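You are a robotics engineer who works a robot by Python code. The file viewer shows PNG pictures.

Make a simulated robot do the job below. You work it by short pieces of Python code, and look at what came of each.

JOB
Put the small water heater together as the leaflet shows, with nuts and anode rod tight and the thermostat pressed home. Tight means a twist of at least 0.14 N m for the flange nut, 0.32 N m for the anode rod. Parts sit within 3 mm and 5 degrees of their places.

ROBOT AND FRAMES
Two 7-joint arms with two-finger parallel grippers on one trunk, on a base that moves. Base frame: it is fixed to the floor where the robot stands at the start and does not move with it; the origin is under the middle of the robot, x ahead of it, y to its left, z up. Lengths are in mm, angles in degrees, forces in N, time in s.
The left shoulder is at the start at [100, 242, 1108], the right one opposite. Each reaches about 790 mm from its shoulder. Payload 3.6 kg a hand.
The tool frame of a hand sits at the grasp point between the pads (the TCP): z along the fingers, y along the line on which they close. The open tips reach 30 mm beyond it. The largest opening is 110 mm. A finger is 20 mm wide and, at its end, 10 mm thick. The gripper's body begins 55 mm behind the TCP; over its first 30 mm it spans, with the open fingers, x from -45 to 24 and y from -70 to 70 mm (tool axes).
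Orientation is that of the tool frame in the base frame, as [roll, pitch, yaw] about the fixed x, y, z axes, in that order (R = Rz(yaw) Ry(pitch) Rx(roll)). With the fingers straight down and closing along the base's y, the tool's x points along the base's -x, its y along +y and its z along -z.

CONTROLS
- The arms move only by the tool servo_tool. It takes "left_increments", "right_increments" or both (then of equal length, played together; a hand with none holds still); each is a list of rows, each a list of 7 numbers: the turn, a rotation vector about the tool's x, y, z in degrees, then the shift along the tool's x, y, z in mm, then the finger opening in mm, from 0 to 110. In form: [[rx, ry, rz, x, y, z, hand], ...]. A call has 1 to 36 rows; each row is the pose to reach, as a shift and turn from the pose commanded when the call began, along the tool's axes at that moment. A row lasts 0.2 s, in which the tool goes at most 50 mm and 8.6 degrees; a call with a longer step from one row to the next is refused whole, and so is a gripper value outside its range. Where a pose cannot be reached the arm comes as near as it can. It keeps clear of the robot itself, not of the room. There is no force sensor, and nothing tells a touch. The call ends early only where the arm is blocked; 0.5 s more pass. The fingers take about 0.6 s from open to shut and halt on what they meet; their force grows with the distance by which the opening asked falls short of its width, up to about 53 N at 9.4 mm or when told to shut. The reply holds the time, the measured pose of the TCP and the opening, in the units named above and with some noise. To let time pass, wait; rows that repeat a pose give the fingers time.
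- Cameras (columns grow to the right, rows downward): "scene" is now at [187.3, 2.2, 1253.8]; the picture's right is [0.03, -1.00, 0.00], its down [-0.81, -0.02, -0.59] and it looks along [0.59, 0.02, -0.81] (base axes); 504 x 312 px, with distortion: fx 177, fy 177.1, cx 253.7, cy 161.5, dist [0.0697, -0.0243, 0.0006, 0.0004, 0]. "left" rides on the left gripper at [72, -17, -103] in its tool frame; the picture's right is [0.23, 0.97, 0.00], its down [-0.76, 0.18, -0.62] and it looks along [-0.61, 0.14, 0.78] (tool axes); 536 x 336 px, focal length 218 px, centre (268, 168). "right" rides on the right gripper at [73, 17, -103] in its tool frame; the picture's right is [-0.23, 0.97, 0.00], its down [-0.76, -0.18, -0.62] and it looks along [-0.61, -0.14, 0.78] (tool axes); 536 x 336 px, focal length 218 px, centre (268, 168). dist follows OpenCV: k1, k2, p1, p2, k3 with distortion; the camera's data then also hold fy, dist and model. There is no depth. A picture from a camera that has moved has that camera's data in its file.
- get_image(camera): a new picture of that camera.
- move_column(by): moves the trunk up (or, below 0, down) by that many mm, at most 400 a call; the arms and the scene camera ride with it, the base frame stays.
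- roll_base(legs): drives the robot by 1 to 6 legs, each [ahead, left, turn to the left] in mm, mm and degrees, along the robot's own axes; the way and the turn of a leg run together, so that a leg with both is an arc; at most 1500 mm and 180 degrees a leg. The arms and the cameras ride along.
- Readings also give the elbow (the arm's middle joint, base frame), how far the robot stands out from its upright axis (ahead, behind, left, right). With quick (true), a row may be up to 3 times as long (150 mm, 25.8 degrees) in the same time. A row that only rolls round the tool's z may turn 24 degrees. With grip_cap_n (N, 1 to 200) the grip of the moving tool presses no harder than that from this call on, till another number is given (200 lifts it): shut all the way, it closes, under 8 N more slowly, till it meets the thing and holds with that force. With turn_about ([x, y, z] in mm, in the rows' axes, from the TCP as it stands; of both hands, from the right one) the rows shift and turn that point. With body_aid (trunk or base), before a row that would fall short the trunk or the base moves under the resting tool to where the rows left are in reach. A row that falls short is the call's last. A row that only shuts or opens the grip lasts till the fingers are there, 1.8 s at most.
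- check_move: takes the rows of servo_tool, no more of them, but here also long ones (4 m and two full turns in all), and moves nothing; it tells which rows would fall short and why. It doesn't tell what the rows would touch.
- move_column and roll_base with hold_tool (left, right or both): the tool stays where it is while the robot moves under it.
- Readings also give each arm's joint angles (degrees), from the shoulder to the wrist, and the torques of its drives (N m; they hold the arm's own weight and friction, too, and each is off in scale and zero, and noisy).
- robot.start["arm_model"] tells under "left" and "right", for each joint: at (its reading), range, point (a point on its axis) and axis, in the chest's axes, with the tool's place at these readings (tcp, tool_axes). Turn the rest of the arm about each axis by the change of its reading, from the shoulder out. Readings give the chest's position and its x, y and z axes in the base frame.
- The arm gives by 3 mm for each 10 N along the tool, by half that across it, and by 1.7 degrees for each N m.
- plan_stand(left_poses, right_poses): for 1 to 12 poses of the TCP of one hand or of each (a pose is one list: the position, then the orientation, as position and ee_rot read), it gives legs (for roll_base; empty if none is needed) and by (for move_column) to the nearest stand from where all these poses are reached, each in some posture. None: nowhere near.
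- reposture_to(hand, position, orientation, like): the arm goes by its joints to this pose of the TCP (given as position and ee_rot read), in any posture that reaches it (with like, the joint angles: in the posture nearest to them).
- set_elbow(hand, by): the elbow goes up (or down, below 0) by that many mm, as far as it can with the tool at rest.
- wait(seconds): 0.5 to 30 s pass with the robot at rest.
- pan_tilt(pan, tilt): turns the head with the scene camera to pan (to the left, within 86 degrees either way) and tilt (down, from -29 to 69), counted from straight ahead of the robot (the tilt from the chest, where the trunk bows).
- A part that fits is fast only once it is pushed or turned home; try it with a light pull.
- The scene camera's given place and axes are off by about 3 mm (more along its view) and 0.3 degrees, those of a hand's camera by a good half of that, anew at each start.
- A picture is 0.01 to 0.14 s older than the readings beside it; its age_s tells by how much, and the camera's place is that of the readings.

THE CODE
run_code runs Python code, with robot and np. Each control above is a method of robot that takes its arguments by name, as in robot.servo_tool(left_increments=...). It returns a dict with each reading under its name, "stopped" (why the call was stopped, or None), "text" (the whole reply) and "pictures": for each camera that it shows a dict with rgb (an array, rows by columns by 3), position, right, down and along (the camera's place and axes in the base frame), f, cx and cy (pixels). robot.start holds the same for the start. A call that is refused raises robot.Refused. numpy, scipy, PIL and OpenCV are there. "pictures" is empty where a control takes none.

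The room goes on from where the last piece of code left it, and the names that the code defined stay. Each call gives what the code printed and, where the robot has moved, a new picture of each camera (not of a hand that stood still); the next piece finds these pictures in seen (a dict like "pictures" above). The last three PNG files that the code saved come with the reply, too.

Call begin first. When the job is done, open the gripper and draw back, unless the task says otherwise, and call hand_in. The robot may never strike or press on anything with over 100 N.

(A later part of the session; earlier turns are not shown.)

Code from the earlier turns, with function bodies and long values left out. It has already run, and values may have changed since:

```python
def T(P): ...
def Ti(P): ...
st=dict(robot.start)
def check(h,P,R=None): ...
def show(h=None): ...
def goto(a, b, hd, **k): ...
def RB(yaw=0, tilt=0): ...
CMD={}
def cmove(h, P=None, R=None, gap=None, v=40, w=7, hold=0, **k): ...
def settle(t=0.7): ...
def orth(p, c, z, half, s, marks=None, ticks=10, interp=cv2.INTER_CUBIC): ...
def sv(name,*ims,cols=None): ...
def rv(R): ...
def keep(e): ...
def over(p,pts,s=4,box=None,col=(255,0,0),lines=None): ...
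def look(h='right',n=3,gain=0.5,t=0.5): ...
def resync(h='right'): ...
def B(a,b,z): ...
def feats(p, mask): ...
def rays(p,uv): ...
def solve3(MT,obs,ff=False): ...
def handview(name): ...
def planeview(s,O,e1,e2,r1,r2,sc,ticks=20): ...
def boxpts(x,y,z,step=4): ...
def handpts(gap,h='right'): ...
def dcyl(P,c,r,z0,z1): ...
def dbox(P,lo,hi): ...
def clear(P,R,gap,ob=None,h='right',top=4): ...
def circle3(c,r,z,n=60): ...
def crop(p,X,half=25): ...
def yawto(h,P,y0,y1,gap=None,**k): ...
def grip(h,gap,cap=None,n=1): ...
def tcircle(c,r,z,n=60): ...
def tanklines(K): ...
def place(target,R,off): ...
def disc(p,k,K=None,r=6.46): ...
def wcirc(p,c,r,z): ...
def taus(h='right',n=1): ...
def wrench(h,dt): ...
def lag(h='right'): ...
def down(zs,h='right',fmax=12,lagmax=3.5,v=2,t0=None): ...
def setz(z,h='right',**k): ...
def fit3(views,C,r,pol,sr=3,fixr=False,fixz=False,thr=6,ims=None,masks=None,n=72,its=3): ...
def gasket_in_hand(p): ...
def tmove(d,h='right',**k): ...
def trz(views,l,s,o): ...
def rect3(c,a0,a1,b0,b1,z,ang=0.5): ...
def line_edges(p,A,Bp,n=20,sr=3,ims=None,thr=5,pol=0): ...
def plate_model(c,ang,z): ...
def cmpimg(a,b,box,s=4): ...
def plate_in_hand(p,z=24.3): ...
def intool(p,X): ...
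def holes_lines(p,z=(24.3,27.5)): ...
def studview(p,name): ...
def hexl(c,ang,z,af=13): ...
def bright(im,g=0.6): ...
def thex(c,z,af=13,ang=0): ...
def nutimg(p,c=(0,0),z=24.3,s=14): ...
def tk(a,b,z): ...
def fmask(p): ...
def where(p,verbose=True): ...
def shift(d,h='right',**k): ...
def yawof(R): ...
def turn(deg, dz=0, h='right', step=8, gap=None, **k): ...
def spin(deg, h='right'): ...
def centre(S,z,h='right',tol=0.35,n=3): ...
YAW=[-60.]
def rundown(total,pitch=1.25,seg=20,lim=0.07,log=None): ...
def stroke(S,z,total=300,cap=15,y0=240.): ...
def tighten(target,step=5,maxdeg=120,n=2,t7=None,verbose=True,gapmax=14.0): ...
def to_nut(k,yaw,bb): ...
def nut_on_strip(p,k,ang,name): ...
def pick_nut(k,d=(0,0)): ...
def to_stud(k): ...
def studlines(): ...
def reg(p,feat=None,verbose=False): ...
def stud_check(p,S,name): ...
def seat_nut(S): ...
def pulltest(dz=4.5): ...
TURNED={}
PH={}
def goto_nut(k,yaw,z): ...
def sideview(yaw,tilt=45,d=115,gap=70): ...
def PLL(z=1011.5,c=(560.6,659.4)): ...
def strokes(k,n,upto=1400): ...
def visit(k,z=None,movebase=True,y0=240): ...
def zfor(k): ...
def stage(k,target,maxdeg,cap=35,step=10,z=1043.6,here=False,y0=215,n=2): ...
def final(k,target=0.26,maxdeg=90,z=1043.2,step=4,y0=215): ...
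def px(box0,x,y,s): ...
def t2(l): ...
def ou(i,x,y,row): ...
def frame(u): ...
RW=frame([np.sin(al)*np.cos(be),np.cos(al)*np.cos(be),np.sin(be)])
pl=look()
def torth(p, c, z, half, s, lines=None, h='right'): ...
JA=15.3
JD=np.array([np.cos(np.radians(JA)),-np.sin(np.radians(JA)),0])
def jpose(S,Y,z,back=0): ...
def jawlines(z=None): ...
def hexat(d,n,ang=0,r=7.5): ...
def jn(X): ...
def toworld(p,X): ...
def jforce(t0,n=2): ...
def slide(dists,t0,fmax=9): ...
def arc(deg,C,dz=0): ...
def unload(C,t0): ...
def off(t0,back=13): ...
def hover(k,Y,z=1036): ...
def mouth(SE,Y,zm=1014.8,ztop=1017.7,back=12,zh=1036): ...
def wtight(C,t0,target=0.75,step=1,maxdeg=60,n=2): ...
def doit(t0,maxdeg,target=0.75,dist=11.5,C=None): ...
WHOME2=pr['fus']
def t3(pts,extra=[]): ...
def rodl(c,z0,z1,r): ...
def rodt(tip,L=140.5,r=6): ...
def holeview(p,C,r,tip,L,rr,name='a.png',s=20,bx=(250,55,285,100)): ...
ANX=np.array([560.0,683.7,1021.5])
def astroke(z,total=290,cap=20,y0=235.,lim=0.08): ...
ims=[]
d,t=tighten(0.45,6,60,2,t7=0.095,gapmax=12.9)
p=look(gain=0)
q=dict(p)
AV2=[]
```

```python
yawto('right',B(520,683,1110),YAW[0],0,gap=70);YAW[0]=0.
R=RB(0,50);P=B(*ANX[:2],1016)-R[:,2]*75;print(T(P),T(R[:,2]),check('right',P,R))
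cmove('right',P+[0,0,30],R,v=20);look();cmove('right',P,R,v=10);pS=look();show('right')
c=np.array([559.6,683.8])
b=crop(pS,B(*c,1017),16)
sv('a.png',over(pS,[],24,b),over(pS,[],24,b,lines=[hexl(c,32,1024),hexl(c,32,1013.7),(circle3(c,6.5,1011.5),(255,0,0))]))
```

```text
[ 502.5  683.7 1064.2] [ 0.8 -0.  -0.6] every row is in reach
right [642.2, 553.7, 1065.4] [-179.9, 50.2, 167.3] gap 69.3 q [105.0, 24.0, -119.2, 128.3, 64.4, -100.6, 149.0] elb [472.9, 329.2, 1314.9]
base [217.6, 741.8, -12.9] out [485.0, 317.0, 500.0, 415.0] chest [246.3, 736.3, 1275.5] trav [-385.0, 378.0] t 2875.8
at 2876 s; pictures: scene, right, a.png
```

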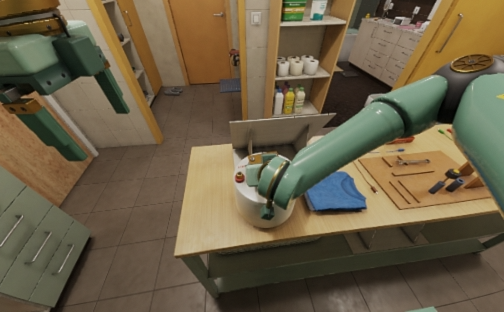

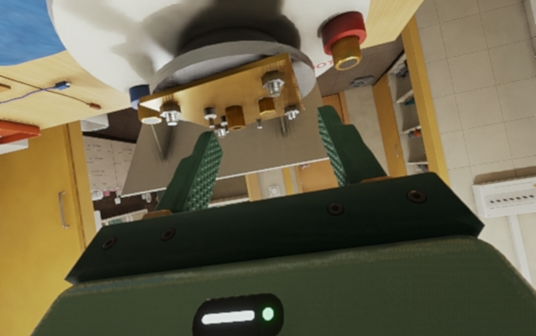

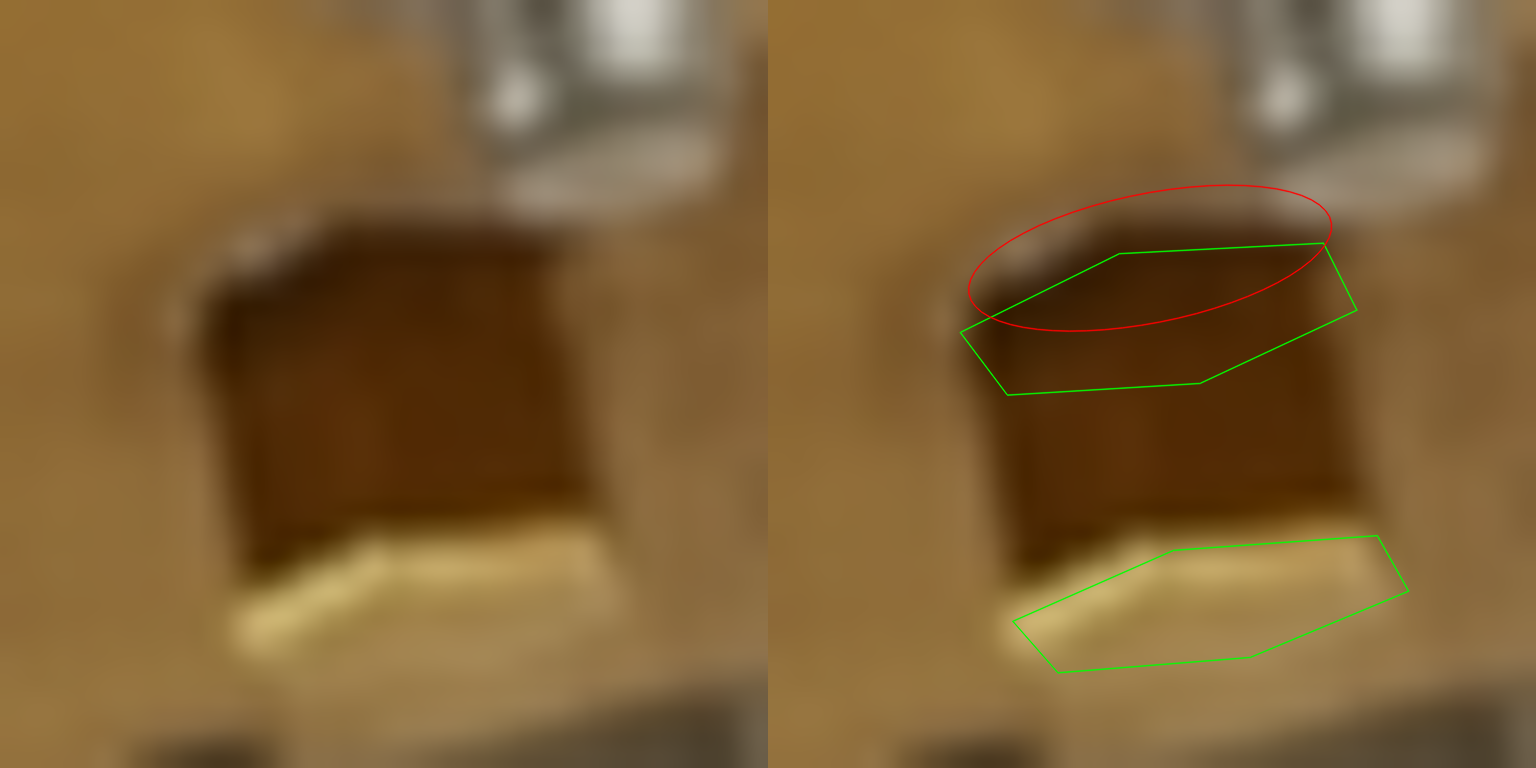

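```python
sv('a.png',np.ascontiguousarray(over(pS,[],6,(115,0,380,150))[::-1,::-1]))
cmove('right',B(480,683,1150),RB(0),v=20,gap=30);resync();yawto('right',B(520,560,1150),0,120);goto(106,112,0);resync()
yawto('right',B(660,-60,1040),120,-88.5);YAW[0]=-88.5
PW2=WHOME2[0]+Ti([0,0.5,-1.0])
cmove('right',PW2-RW[:,2]*50,RW,v=20);look();cmove('right',PW2-RW[:,2]*20,RW,v=8);p=look();show('right');print(T(PW2))
sv('b.png',orth(p,(680,-30),826,50,10,marks=[(*T(PW2+RW[:,2]*22.5)[:2],1)]))
```

```text
base bench [103.4 107.3] -0.3999999999999986
right [648.4, -215.2, 865.0] [-179.9, -4.8, 75.7] gap 30.6 q [80.2, 15.6, -112.3, 47.2, 121.2, -69.3, 140.4] elb [393.0, -285.2, 1191.0]
base [124.6, 81.8, -13.2] out [634.0, 318.0, 500.0, 375.0] chest [155.7, 77.6, 1275.6] trav [-390.0, 373.0] t 2898.6
[680.6 -63.5 843.7]
at 2899 s; pictures: scene, right, left, a.png, b.png
```

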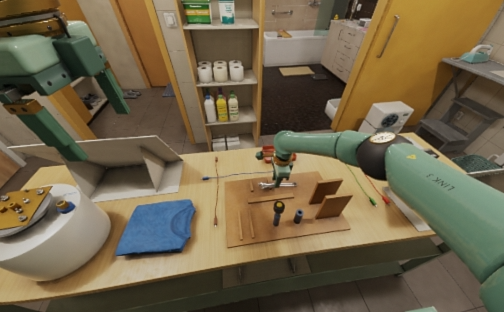

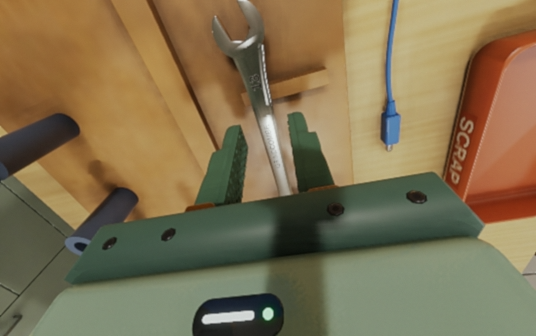

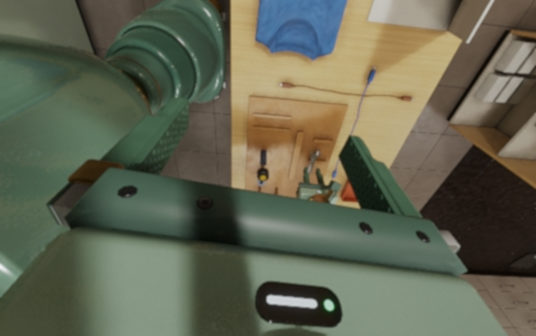

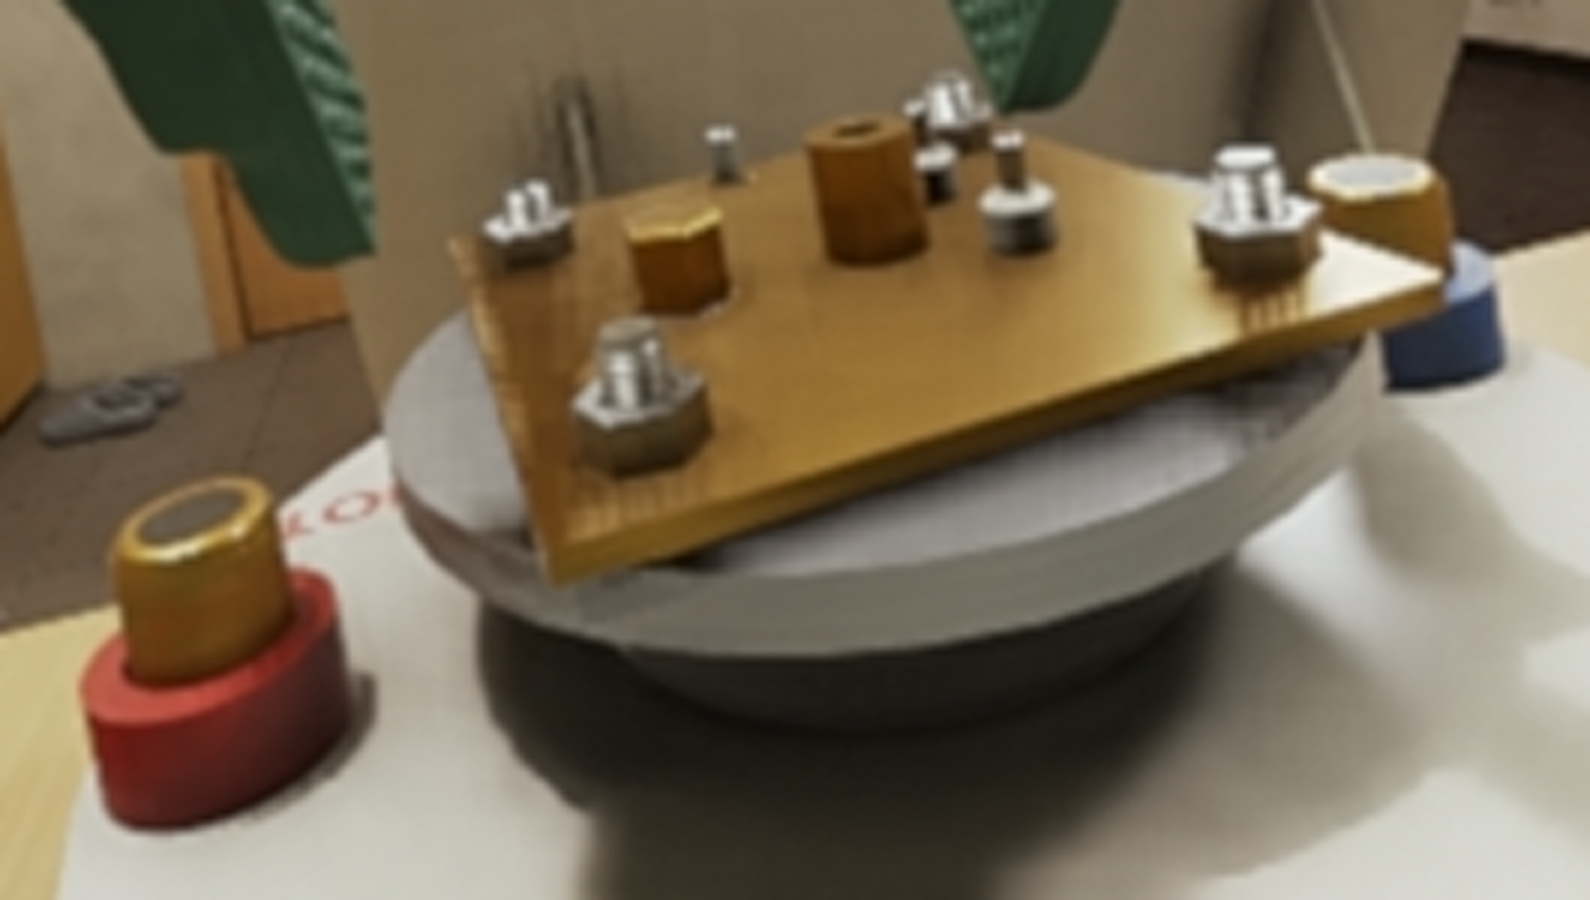

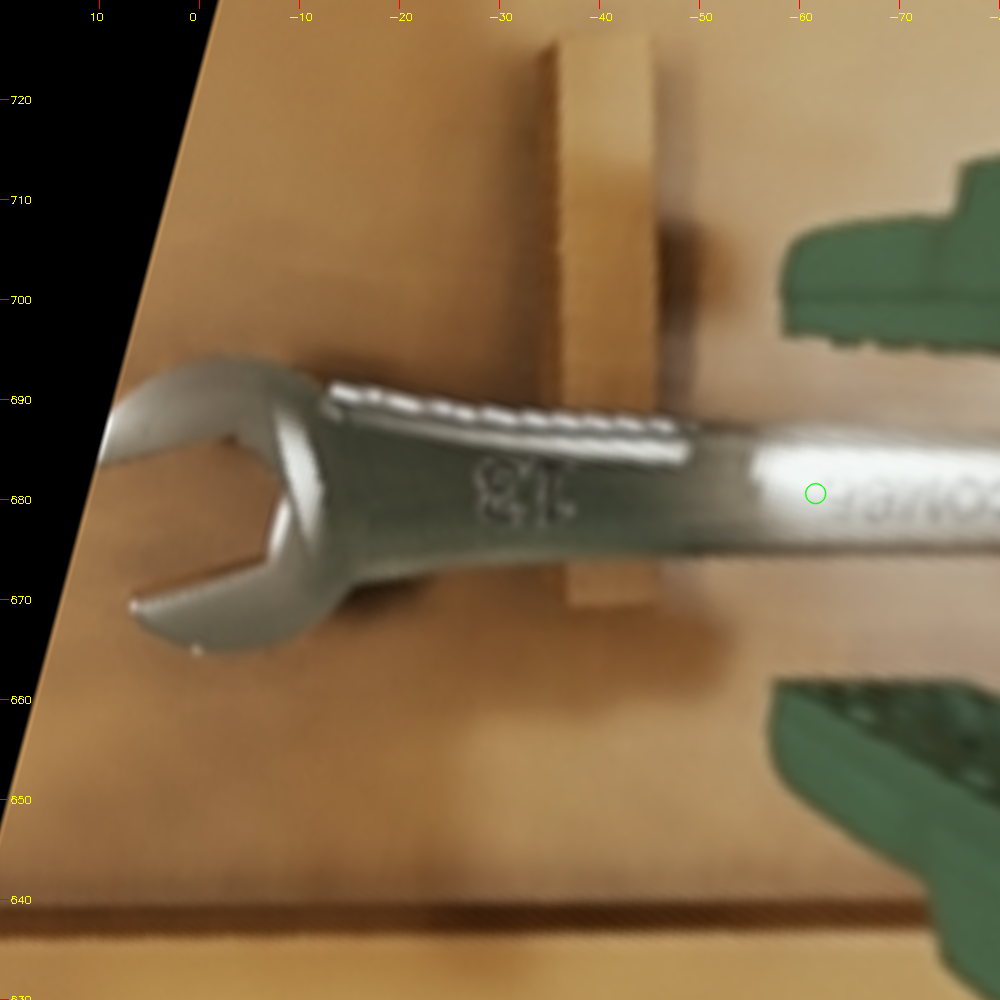

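```python
GW2=np.array([680.4,-61.3,822.5]);PWG2=Ti(GW2)-RW[:,2]*22.3
t0=taus('right',2)
cmove('right',PWG2-RW[:,2]*8,RW,v=4,gap=24);look();cmove('right',PWG2,RW,v=2);pg0=look(gain=0);print(wrench('right',taus('right',2)-t0),lag(),intool(pg0,GW2))
grip('right',0,20);settle();grip('right',0,200);pgB=look(gain=0);print(st['right_finger_gap'],lag())
WHOME3=pgB['fus'];print(T(WHOME3[0]),rv(RW.T@WHOME3[1]),intool(pgB,GW2))
setz(CMD['right'][0][2]+10,v=3);setz(900,v=10);plB=look();print(st['right_finger_gap'])
sv('a.png',torth(pl,(62,-2),19.5,16,25,lines=jawlines()),torth(plB,(62,-2),19.5,16,25,lines=jawlines()))
```

```text
[-0.4 -0.1  0.7 -0.  -0.1 -0. ] [-1.1 -0.2 -0. ] [-0.4  0.8 22.4]
13.2 [ 0.1  1.7 -0.6]
[680.5 -61.4 844. ] [-0.2  0.3 -0.1] [-1.8 -0.2 21.5]
13.2
at 2909 s; pictures: scene, right, a.png
```

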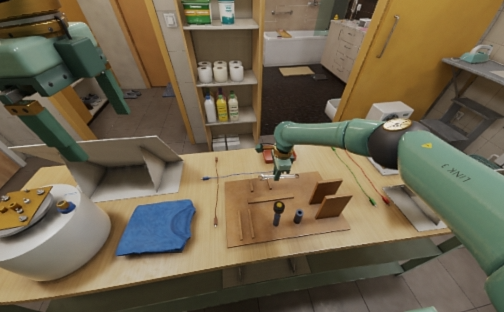

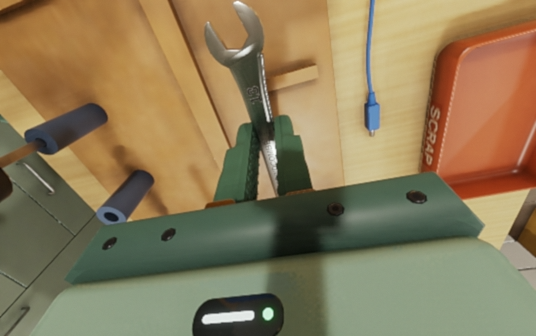

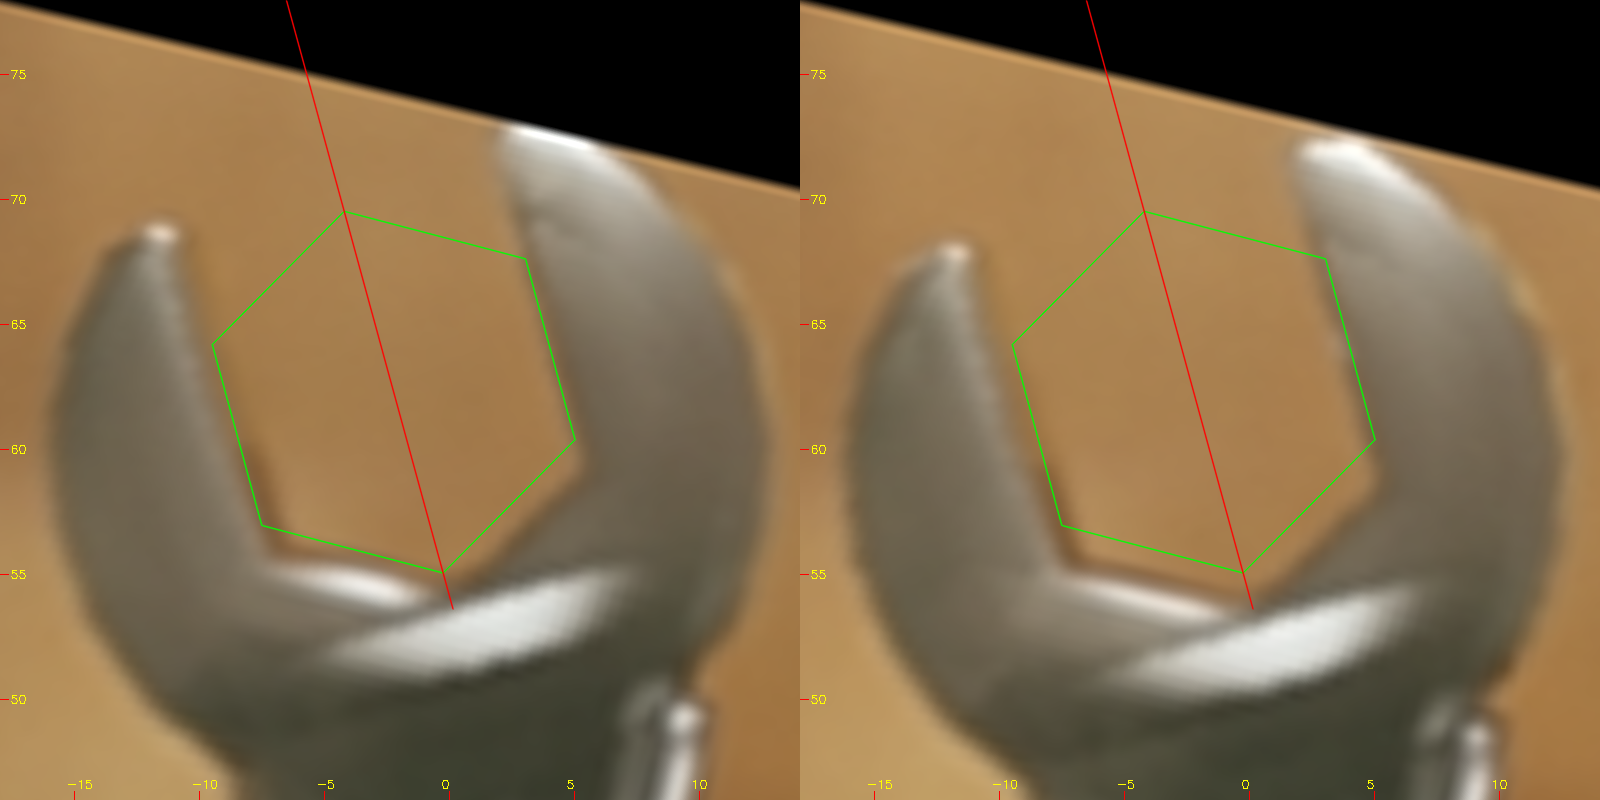

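```python
JZ=21.8;J=np.array([61.6,-2.4,JZ]);CN=np.array([61.8,-2.7,JZ])
cmove('right',B(660,-60,1000),RB(-60),v=25);yawto('right',B(560,-60,1140),-60,125);YAW[0]=125.
goto(50,770,0);resync()
Y=PH['fh']-JA+120;p,X=hover('fh',Y);print(Y)
```

```text
base bench [ 49.8 777.5] -0.1999999999999993
right [711.5, 611.6, 1058.2] [-180.0, 0.0, -68.3] gap 13.2 q [87.3, 10.6, -84.5, 76.1, 119.1, -112.8, -22.4] elb [510.1, 403.2, 1242.1]
base [220.8, 747.0, -13.0] out [566.0, 317.0, 500.0, 336.0] chest [249.7, 737.1, 1278.2] trav [-392.0, 371.0] t 2926.3
[61.7 -2.8 40.5] [-0.5 -0.7]
124.7
at 2926 s; pictures: scene, right, left, a.png
```

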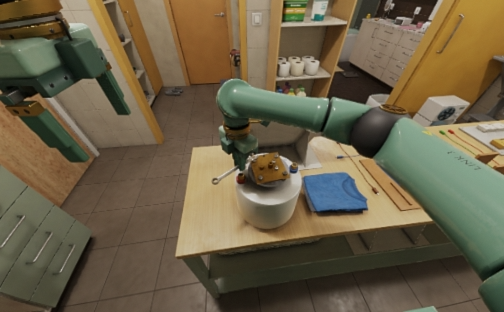

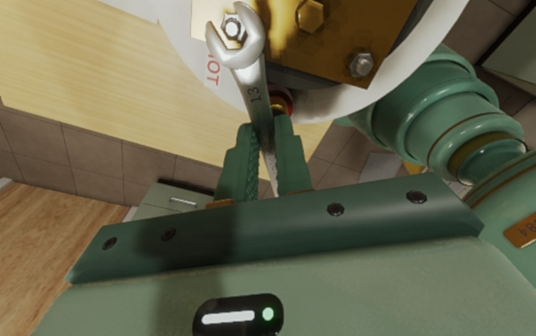

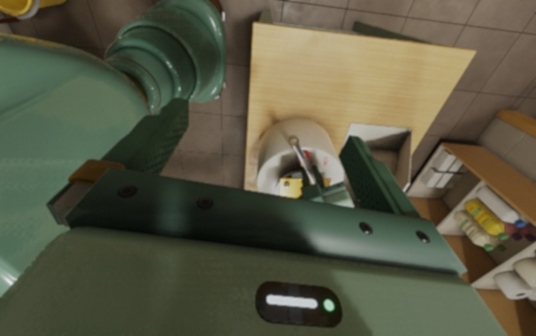

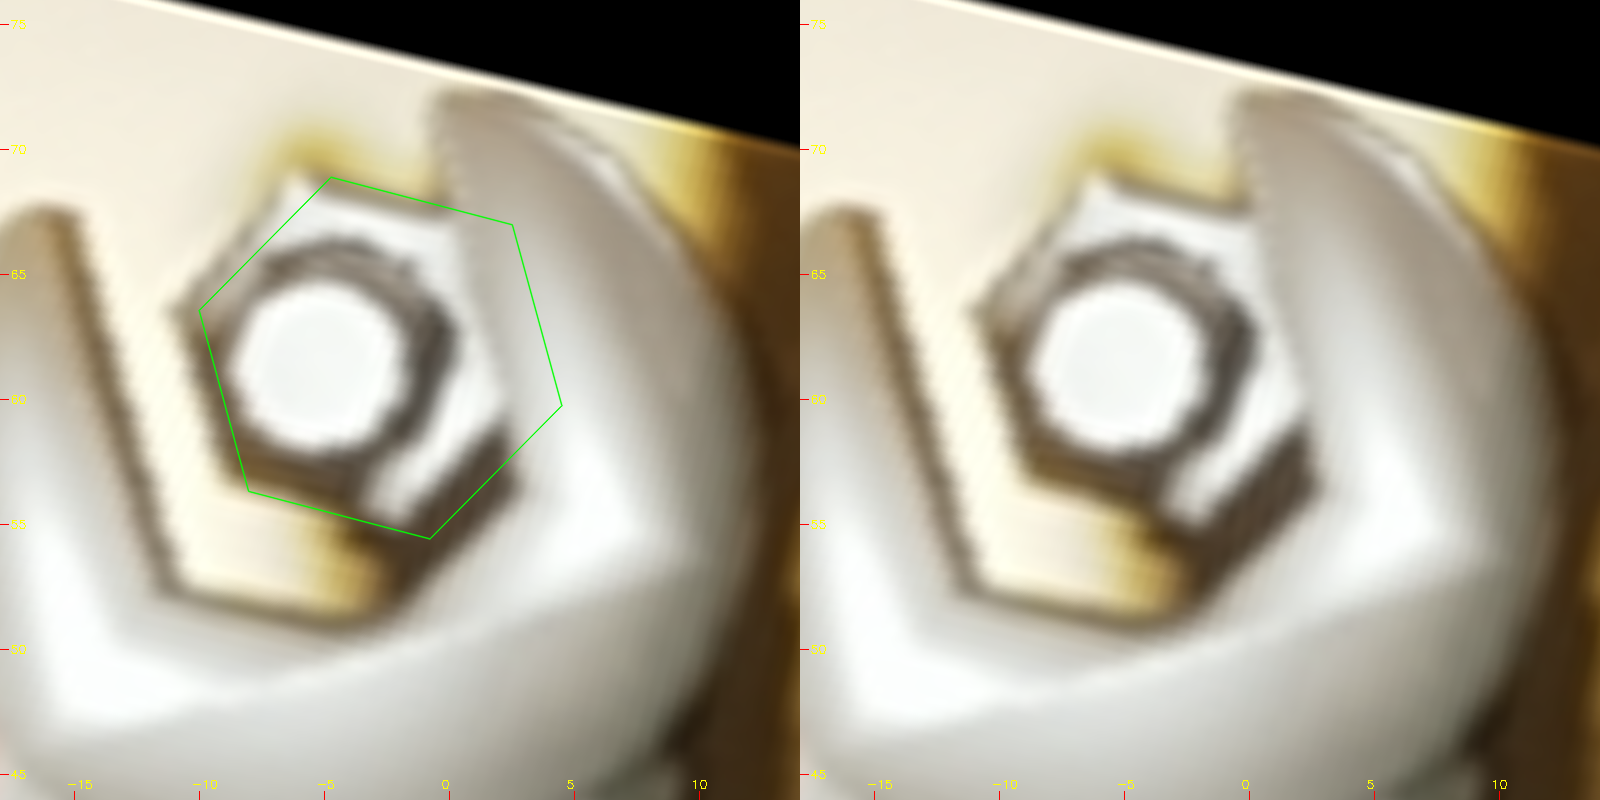

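```python
SE=toworld(p,[62.0,-3.7,40.5]);print(SE);Y+=1
p,t0,X=mouth(SE,Y,back=12.5,zm=1014.9)
```

```text
[ 596.4  704.1 1017.7]
[73.6 -5.7 20.4] [11.8 -0.3] (array([-0.8,  0.2,  2.4]), np.float64(-0.06218158508133096)) [0.5 0.7 0.9]
at 2932 s; pictures: scene, right, a.png
```

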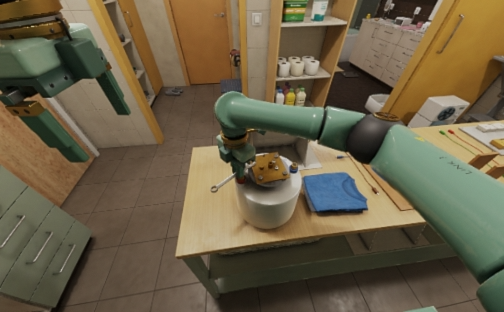

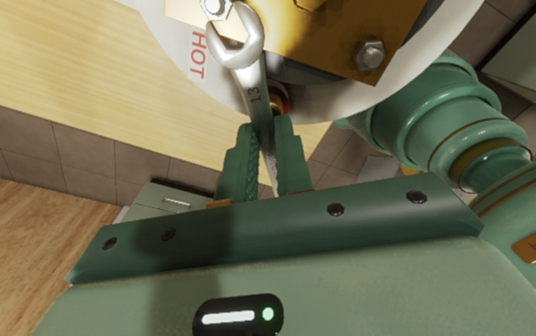

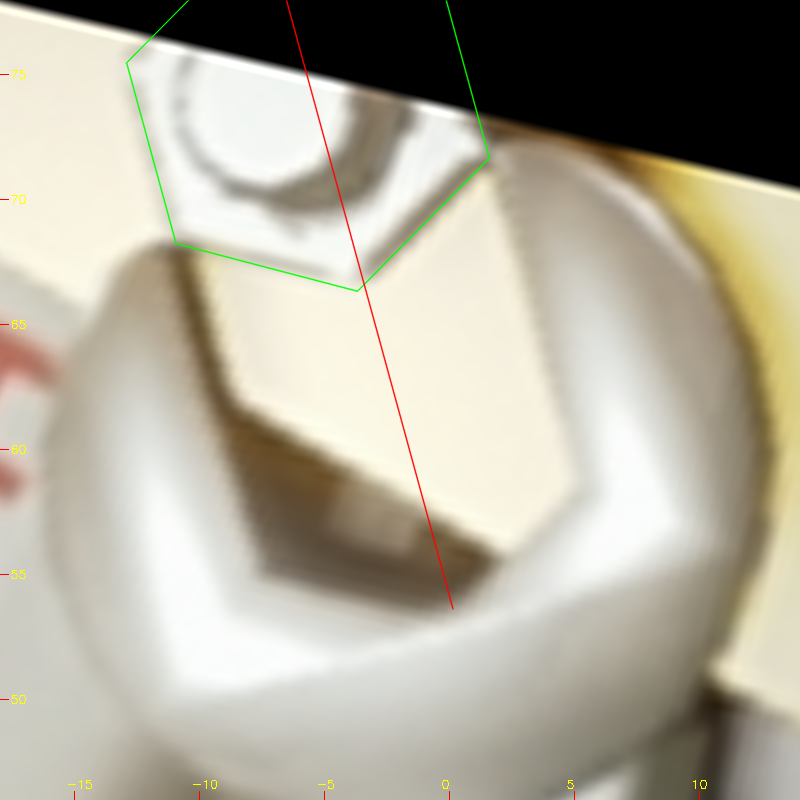

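```python
t0,Ye,Tn=doit(t0,12,target=1.1,dist=12.3);print(Y,Ye)
```

```text
F d,n,up [0.  1.2 1.7] T 0.09 lag d,n 0.2 0.5
F d,n,up [0.1 1.5 1.4] T 0.08 lag d,n -1.7 -0.5
F d,n,up [-0.9  0.8  1.4] T 0.01 lag d,n 0.7 -1.1
F d,n,up [ 0.  -0.7  1.6] T -0.03 lag d,n -1.7 0.4
F d,n,up [0.4 0.9 1.8] T 0.07 lag d,n -1.7 -0.3
F d,n,up [-0.7  0.3  1.7] T 0.01 lag d,n -0.4 0.7
turned 8 [0.0, -0.01, 0.26, 0.33, 0.63, 0.67, 0.98, 1.28] F [-1.3  8.7  0.5] t7 0.82
unload [-0.6  6.7  0.6] 1.2
unload [-1.4  4.8  0.3] 0.61
unload [-1.1  1.6 -2.4] 0.13
unload [-1.7  2.4 -2.8] 0.04
125.7 117.7
at 2956 s; pictures: scene, right, a.png
```

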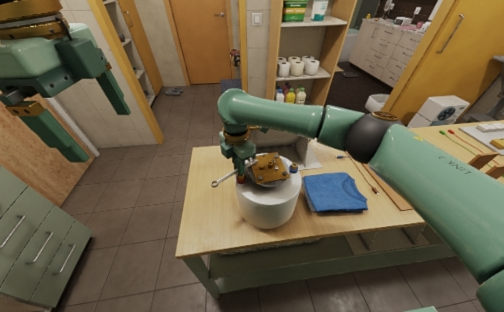

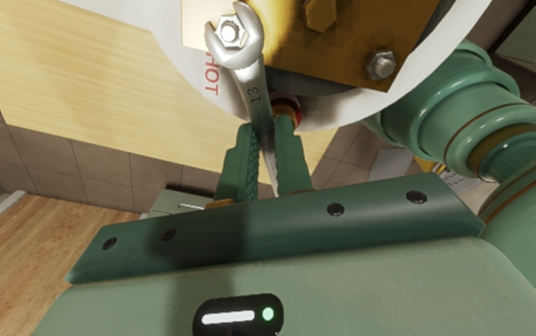

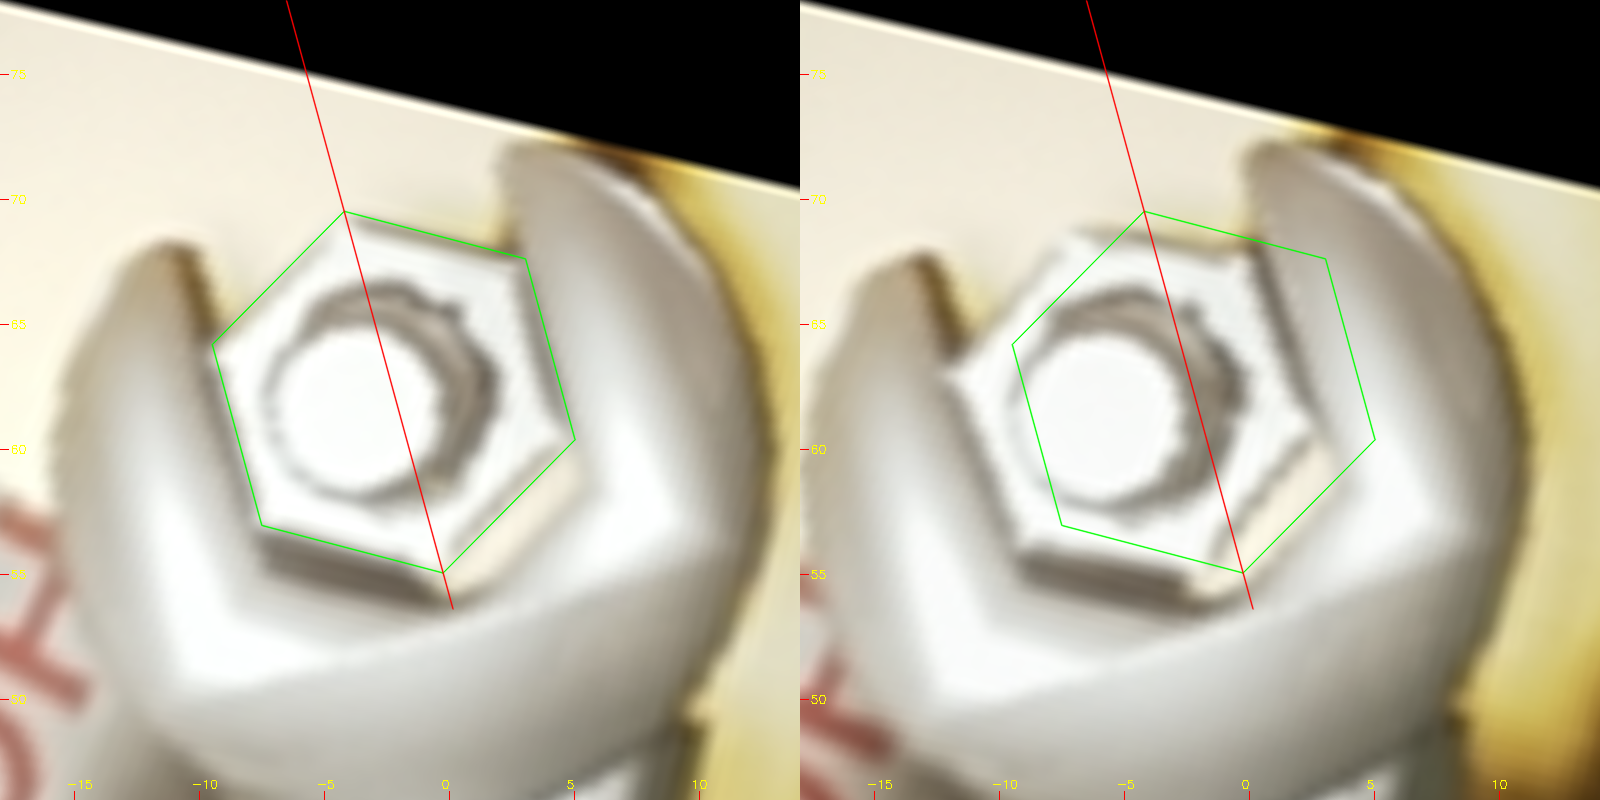

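```python
off(t0)
ANX=np.array([559.8,683.8,1023.7]);Y=2-JA+120
P,R=jpose(ANX,Y,1085);yawto('right',P,YAW[0],Y,v=25);YAW[0]=Y;look();cmove('right',*jpose(ANX,Y,1040),v=10);p=look();show('right')
X=intool(p,ANX);print(X,jn(X))
sv('a.png',torth(p,(60,-2),X[2],16,25,lines=[hexat(*jn(X))]),torth(p,(60,-2),X[2],16,25))
```

```text
F d,n,up [ 3.3  0.9 -0.1] T 0.08 lag d,n 0.9 0.1
F d,n,up [ 3.1 -0.2 -2. ] T 0.04 lag d,n 0.6 0.5
F d,n,up [-0.2  0.  -2.1] T 0.02 lag d,n -0.6 -0.3
F d,n,up [ 0.3  0.5 -0.8] T -0.0 lag d,n -0.6 0.2
right [689.4, 604.1, 1061.8] [180.0, 0.1, -85.8] gap 13.0 q [90.2, 14.4, -88.6, 83.5, 120.9, -109.2, -2.7] elb [508.2, 380.2, 1254.9]
base [220.8, 747.0, -13.0] out [548.0, 317.0, 500.0, 352.0] chest [250.4, 736.7, 1278.9] trav [-392.0, 371.0] t 2967.6
[61.8 -2.4 38.1] [-0.4 -0.3]
at 2968 s; pictures: scene, right, a.png
```

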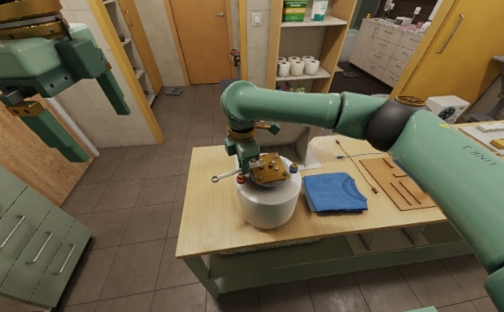

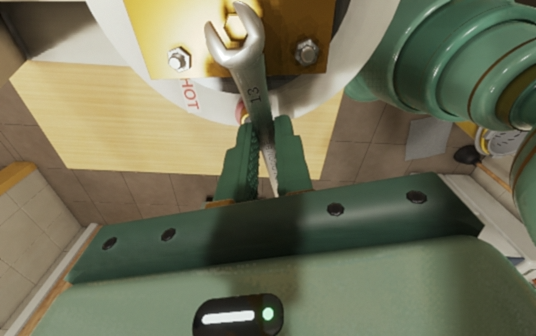

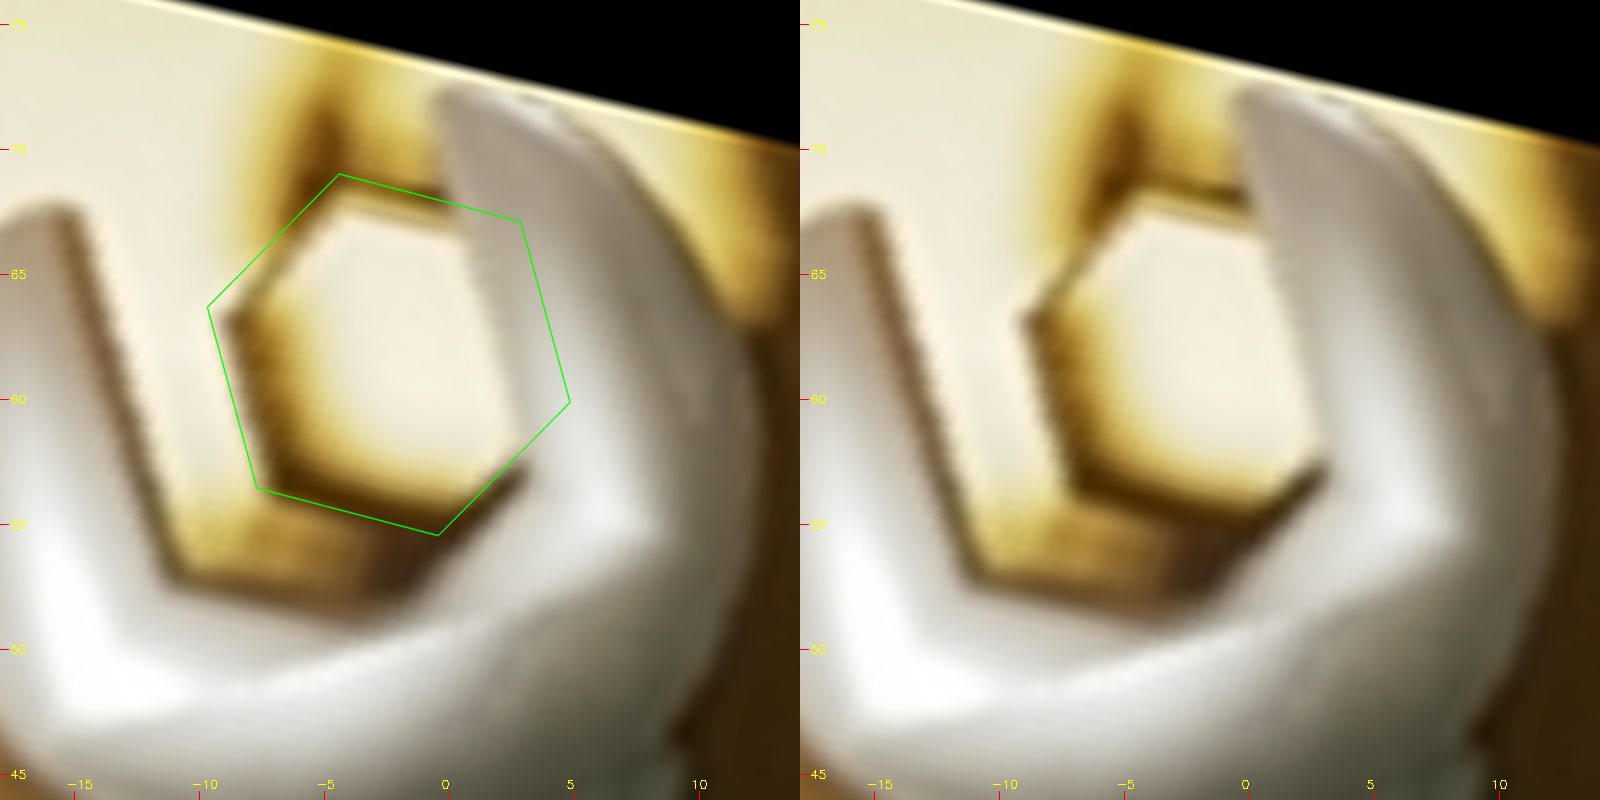

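```python
SE=toworld(p,[61.6,-2.0,38.1]);print(SE)
p,t0,X=mouth(SE,Y,back=13.5,zm=1018,ztop=1023.7,zh=1040)
```

```text
[ 559.3  683.9 1023.7]
[74.3 -6.6 18.1] [12.7 -1.1] (array([-0.2, -0. ,  0.7]), np.float64(-0.03981242850605159)) [-0.5 -0.6  1.1]
at 2973 s; pictures: scene, right, a.png
```

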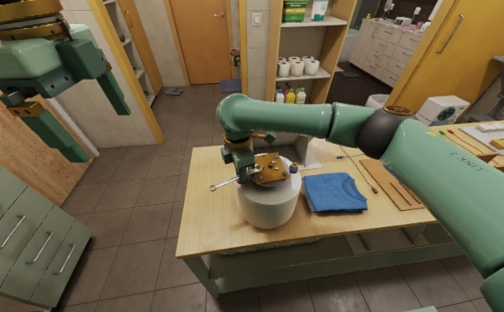

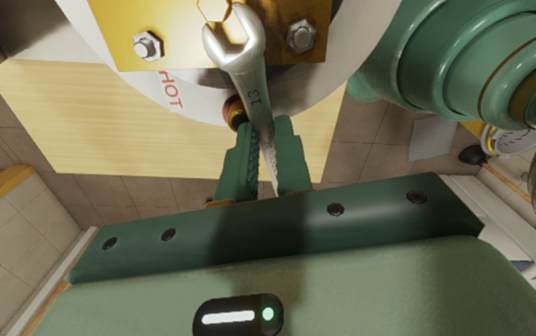

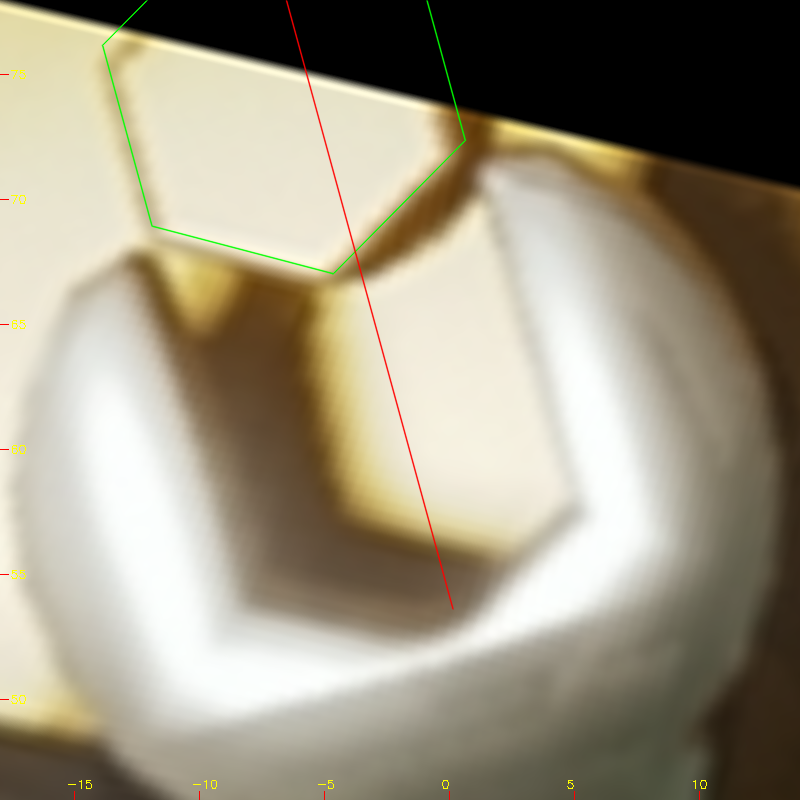

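```python
P,R=CMD['right'];cmove('right',P-R@JD*5,R,v=2);p1=look(gain=0);setz(CMD['right'][0][2]+30,v=5);p2=look()
sv('a.png',torth(plB,(62,-2),19.1,18,20,lines=jawlines()),torth(p2,(62,-2),19.1,18,20,lines=jawlines()))
sv('b.png',over(plB,[],4,(190,0,340,200)),over(p,[],4,(190,0,340,200)),over(p2,[],4,(190,0,340,200)))
```

```text
at 2977 s; pictures: scene, right, a.png, b.png
```

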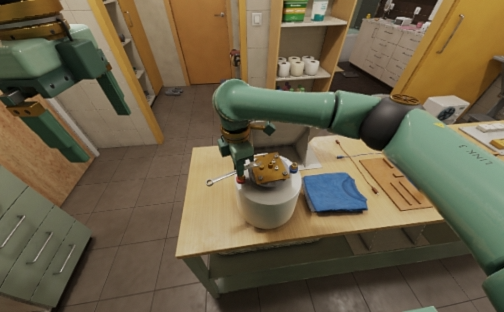

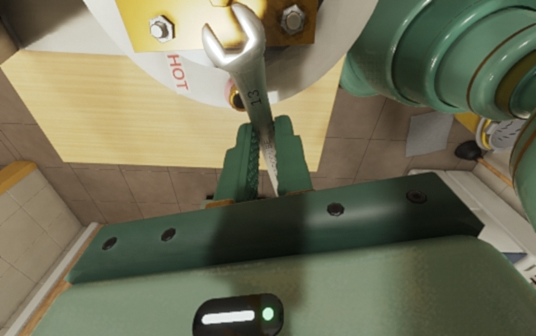

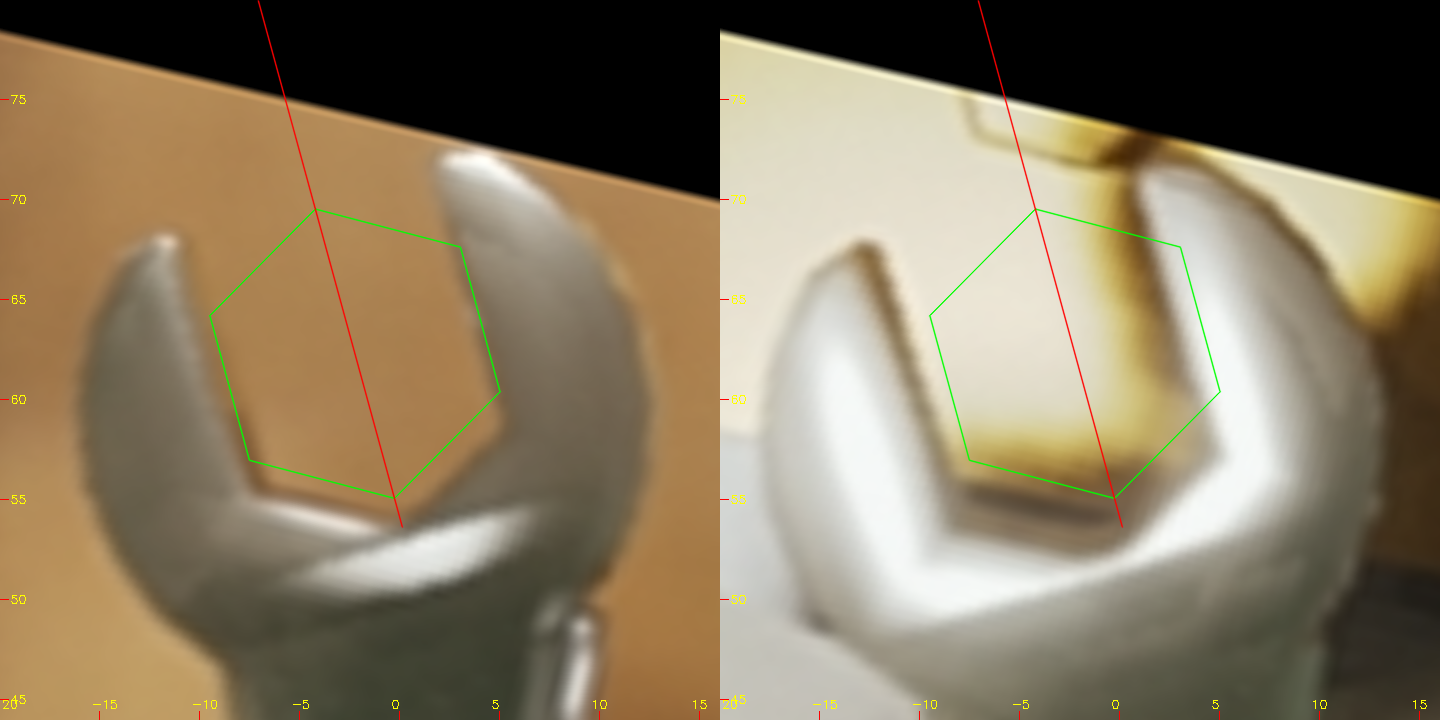

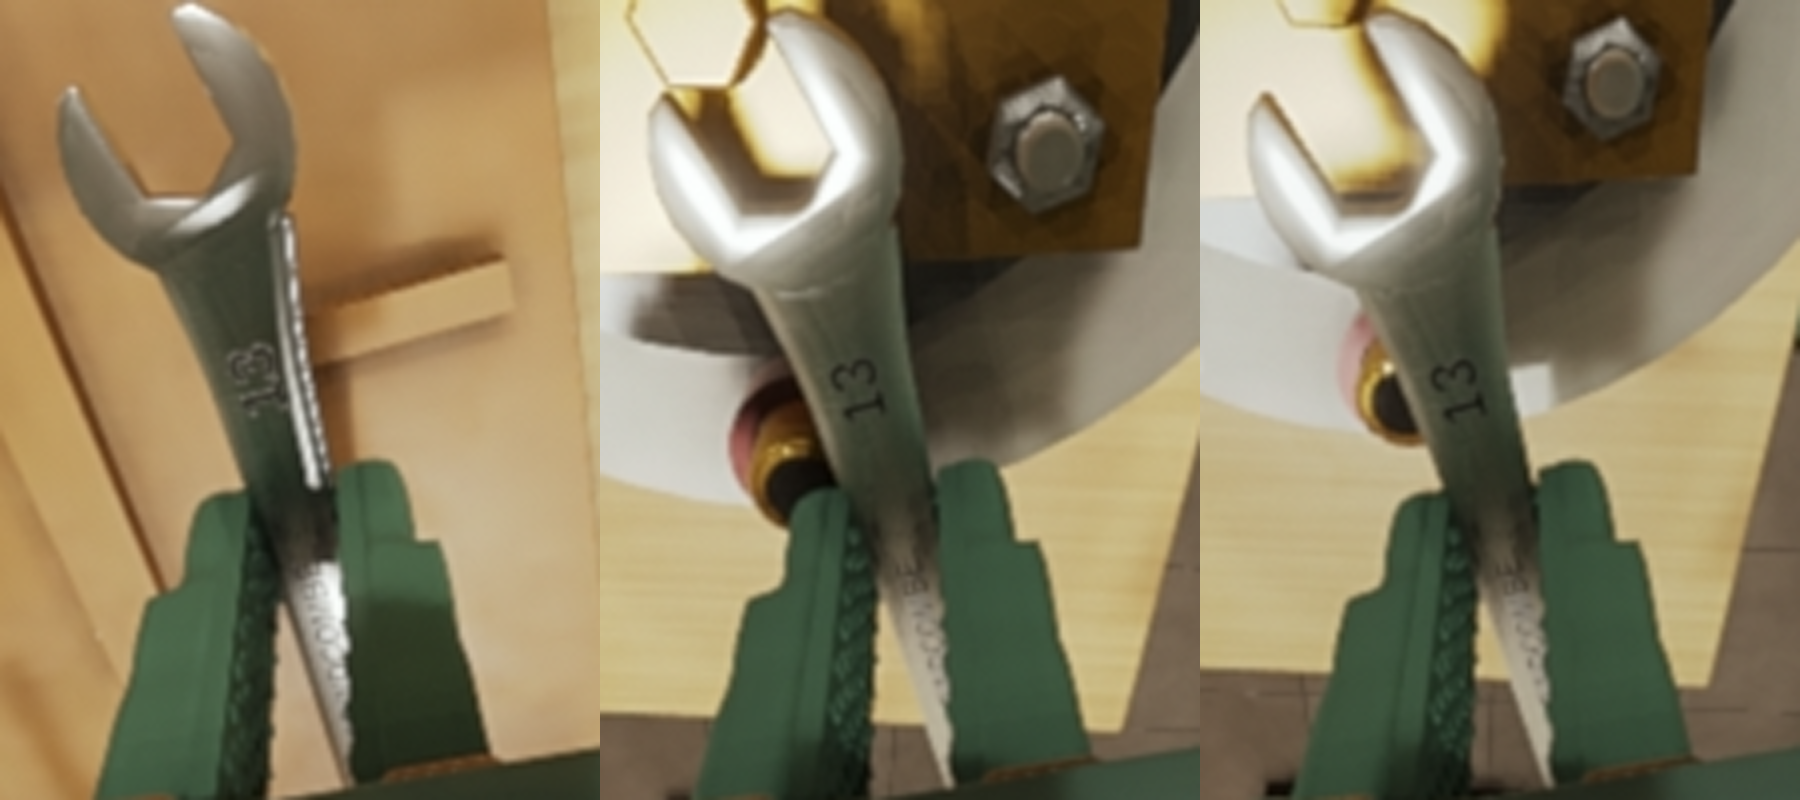

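```python
setz(1100,v=15);R=RB(7.7);PRG=B(527,655,1100)-R@np.array([-88,0,0]);print(T(PRG),check('right',PRG-[0,0,63],R))
yawto('right',PRG,YAW[0],7.7,v=20);YAW[0]=7.7;look();cmove('right',np.r_[PRG[:2],1056],R,v=8);look();t0=taus('right',3)
down([1051,1048,1045,1042,1040],t0=t0,fmax=6,lagmax=2.8,v=1.5)
p=look(gain=0);print(T(p['fus'][0]))
sv('a.png',torth(plB,(62,-2),19.1,18,20,lines=jawlines()),torth(p,(62,-2),19.1,18,20,lines=jawlines()))
```

```text
[ 439.8  643.2 1100. ] every row is in reach
z 1051 lag [1.  1.  0.5] F [ 1.3 -0.   0.2] Tz 0.01 gap 13.0
z 1048 lag [ 1.3 -0.4  1.1] F [ 0.8 -0.7  1.5] Tz 0.07 gap 13.0
z 1045 lag [-1.  -0.   1.1] F [ 0.6 -1.5  3.4] Tz 0.02 gap 13.1
z 1042 lag [-0.   0.6  1.1] F [2.7 1.6 2.1] Tz 0.03 gap 13.0
z 1040 lag [0.  0.8 3.4] F [ 0.1 -0.8  3.1] Tz -0.03 gap 13.0
contact
[ 440.1  644.1 1041.3]
at 2989 s; pictures: scene, right, a.png
```

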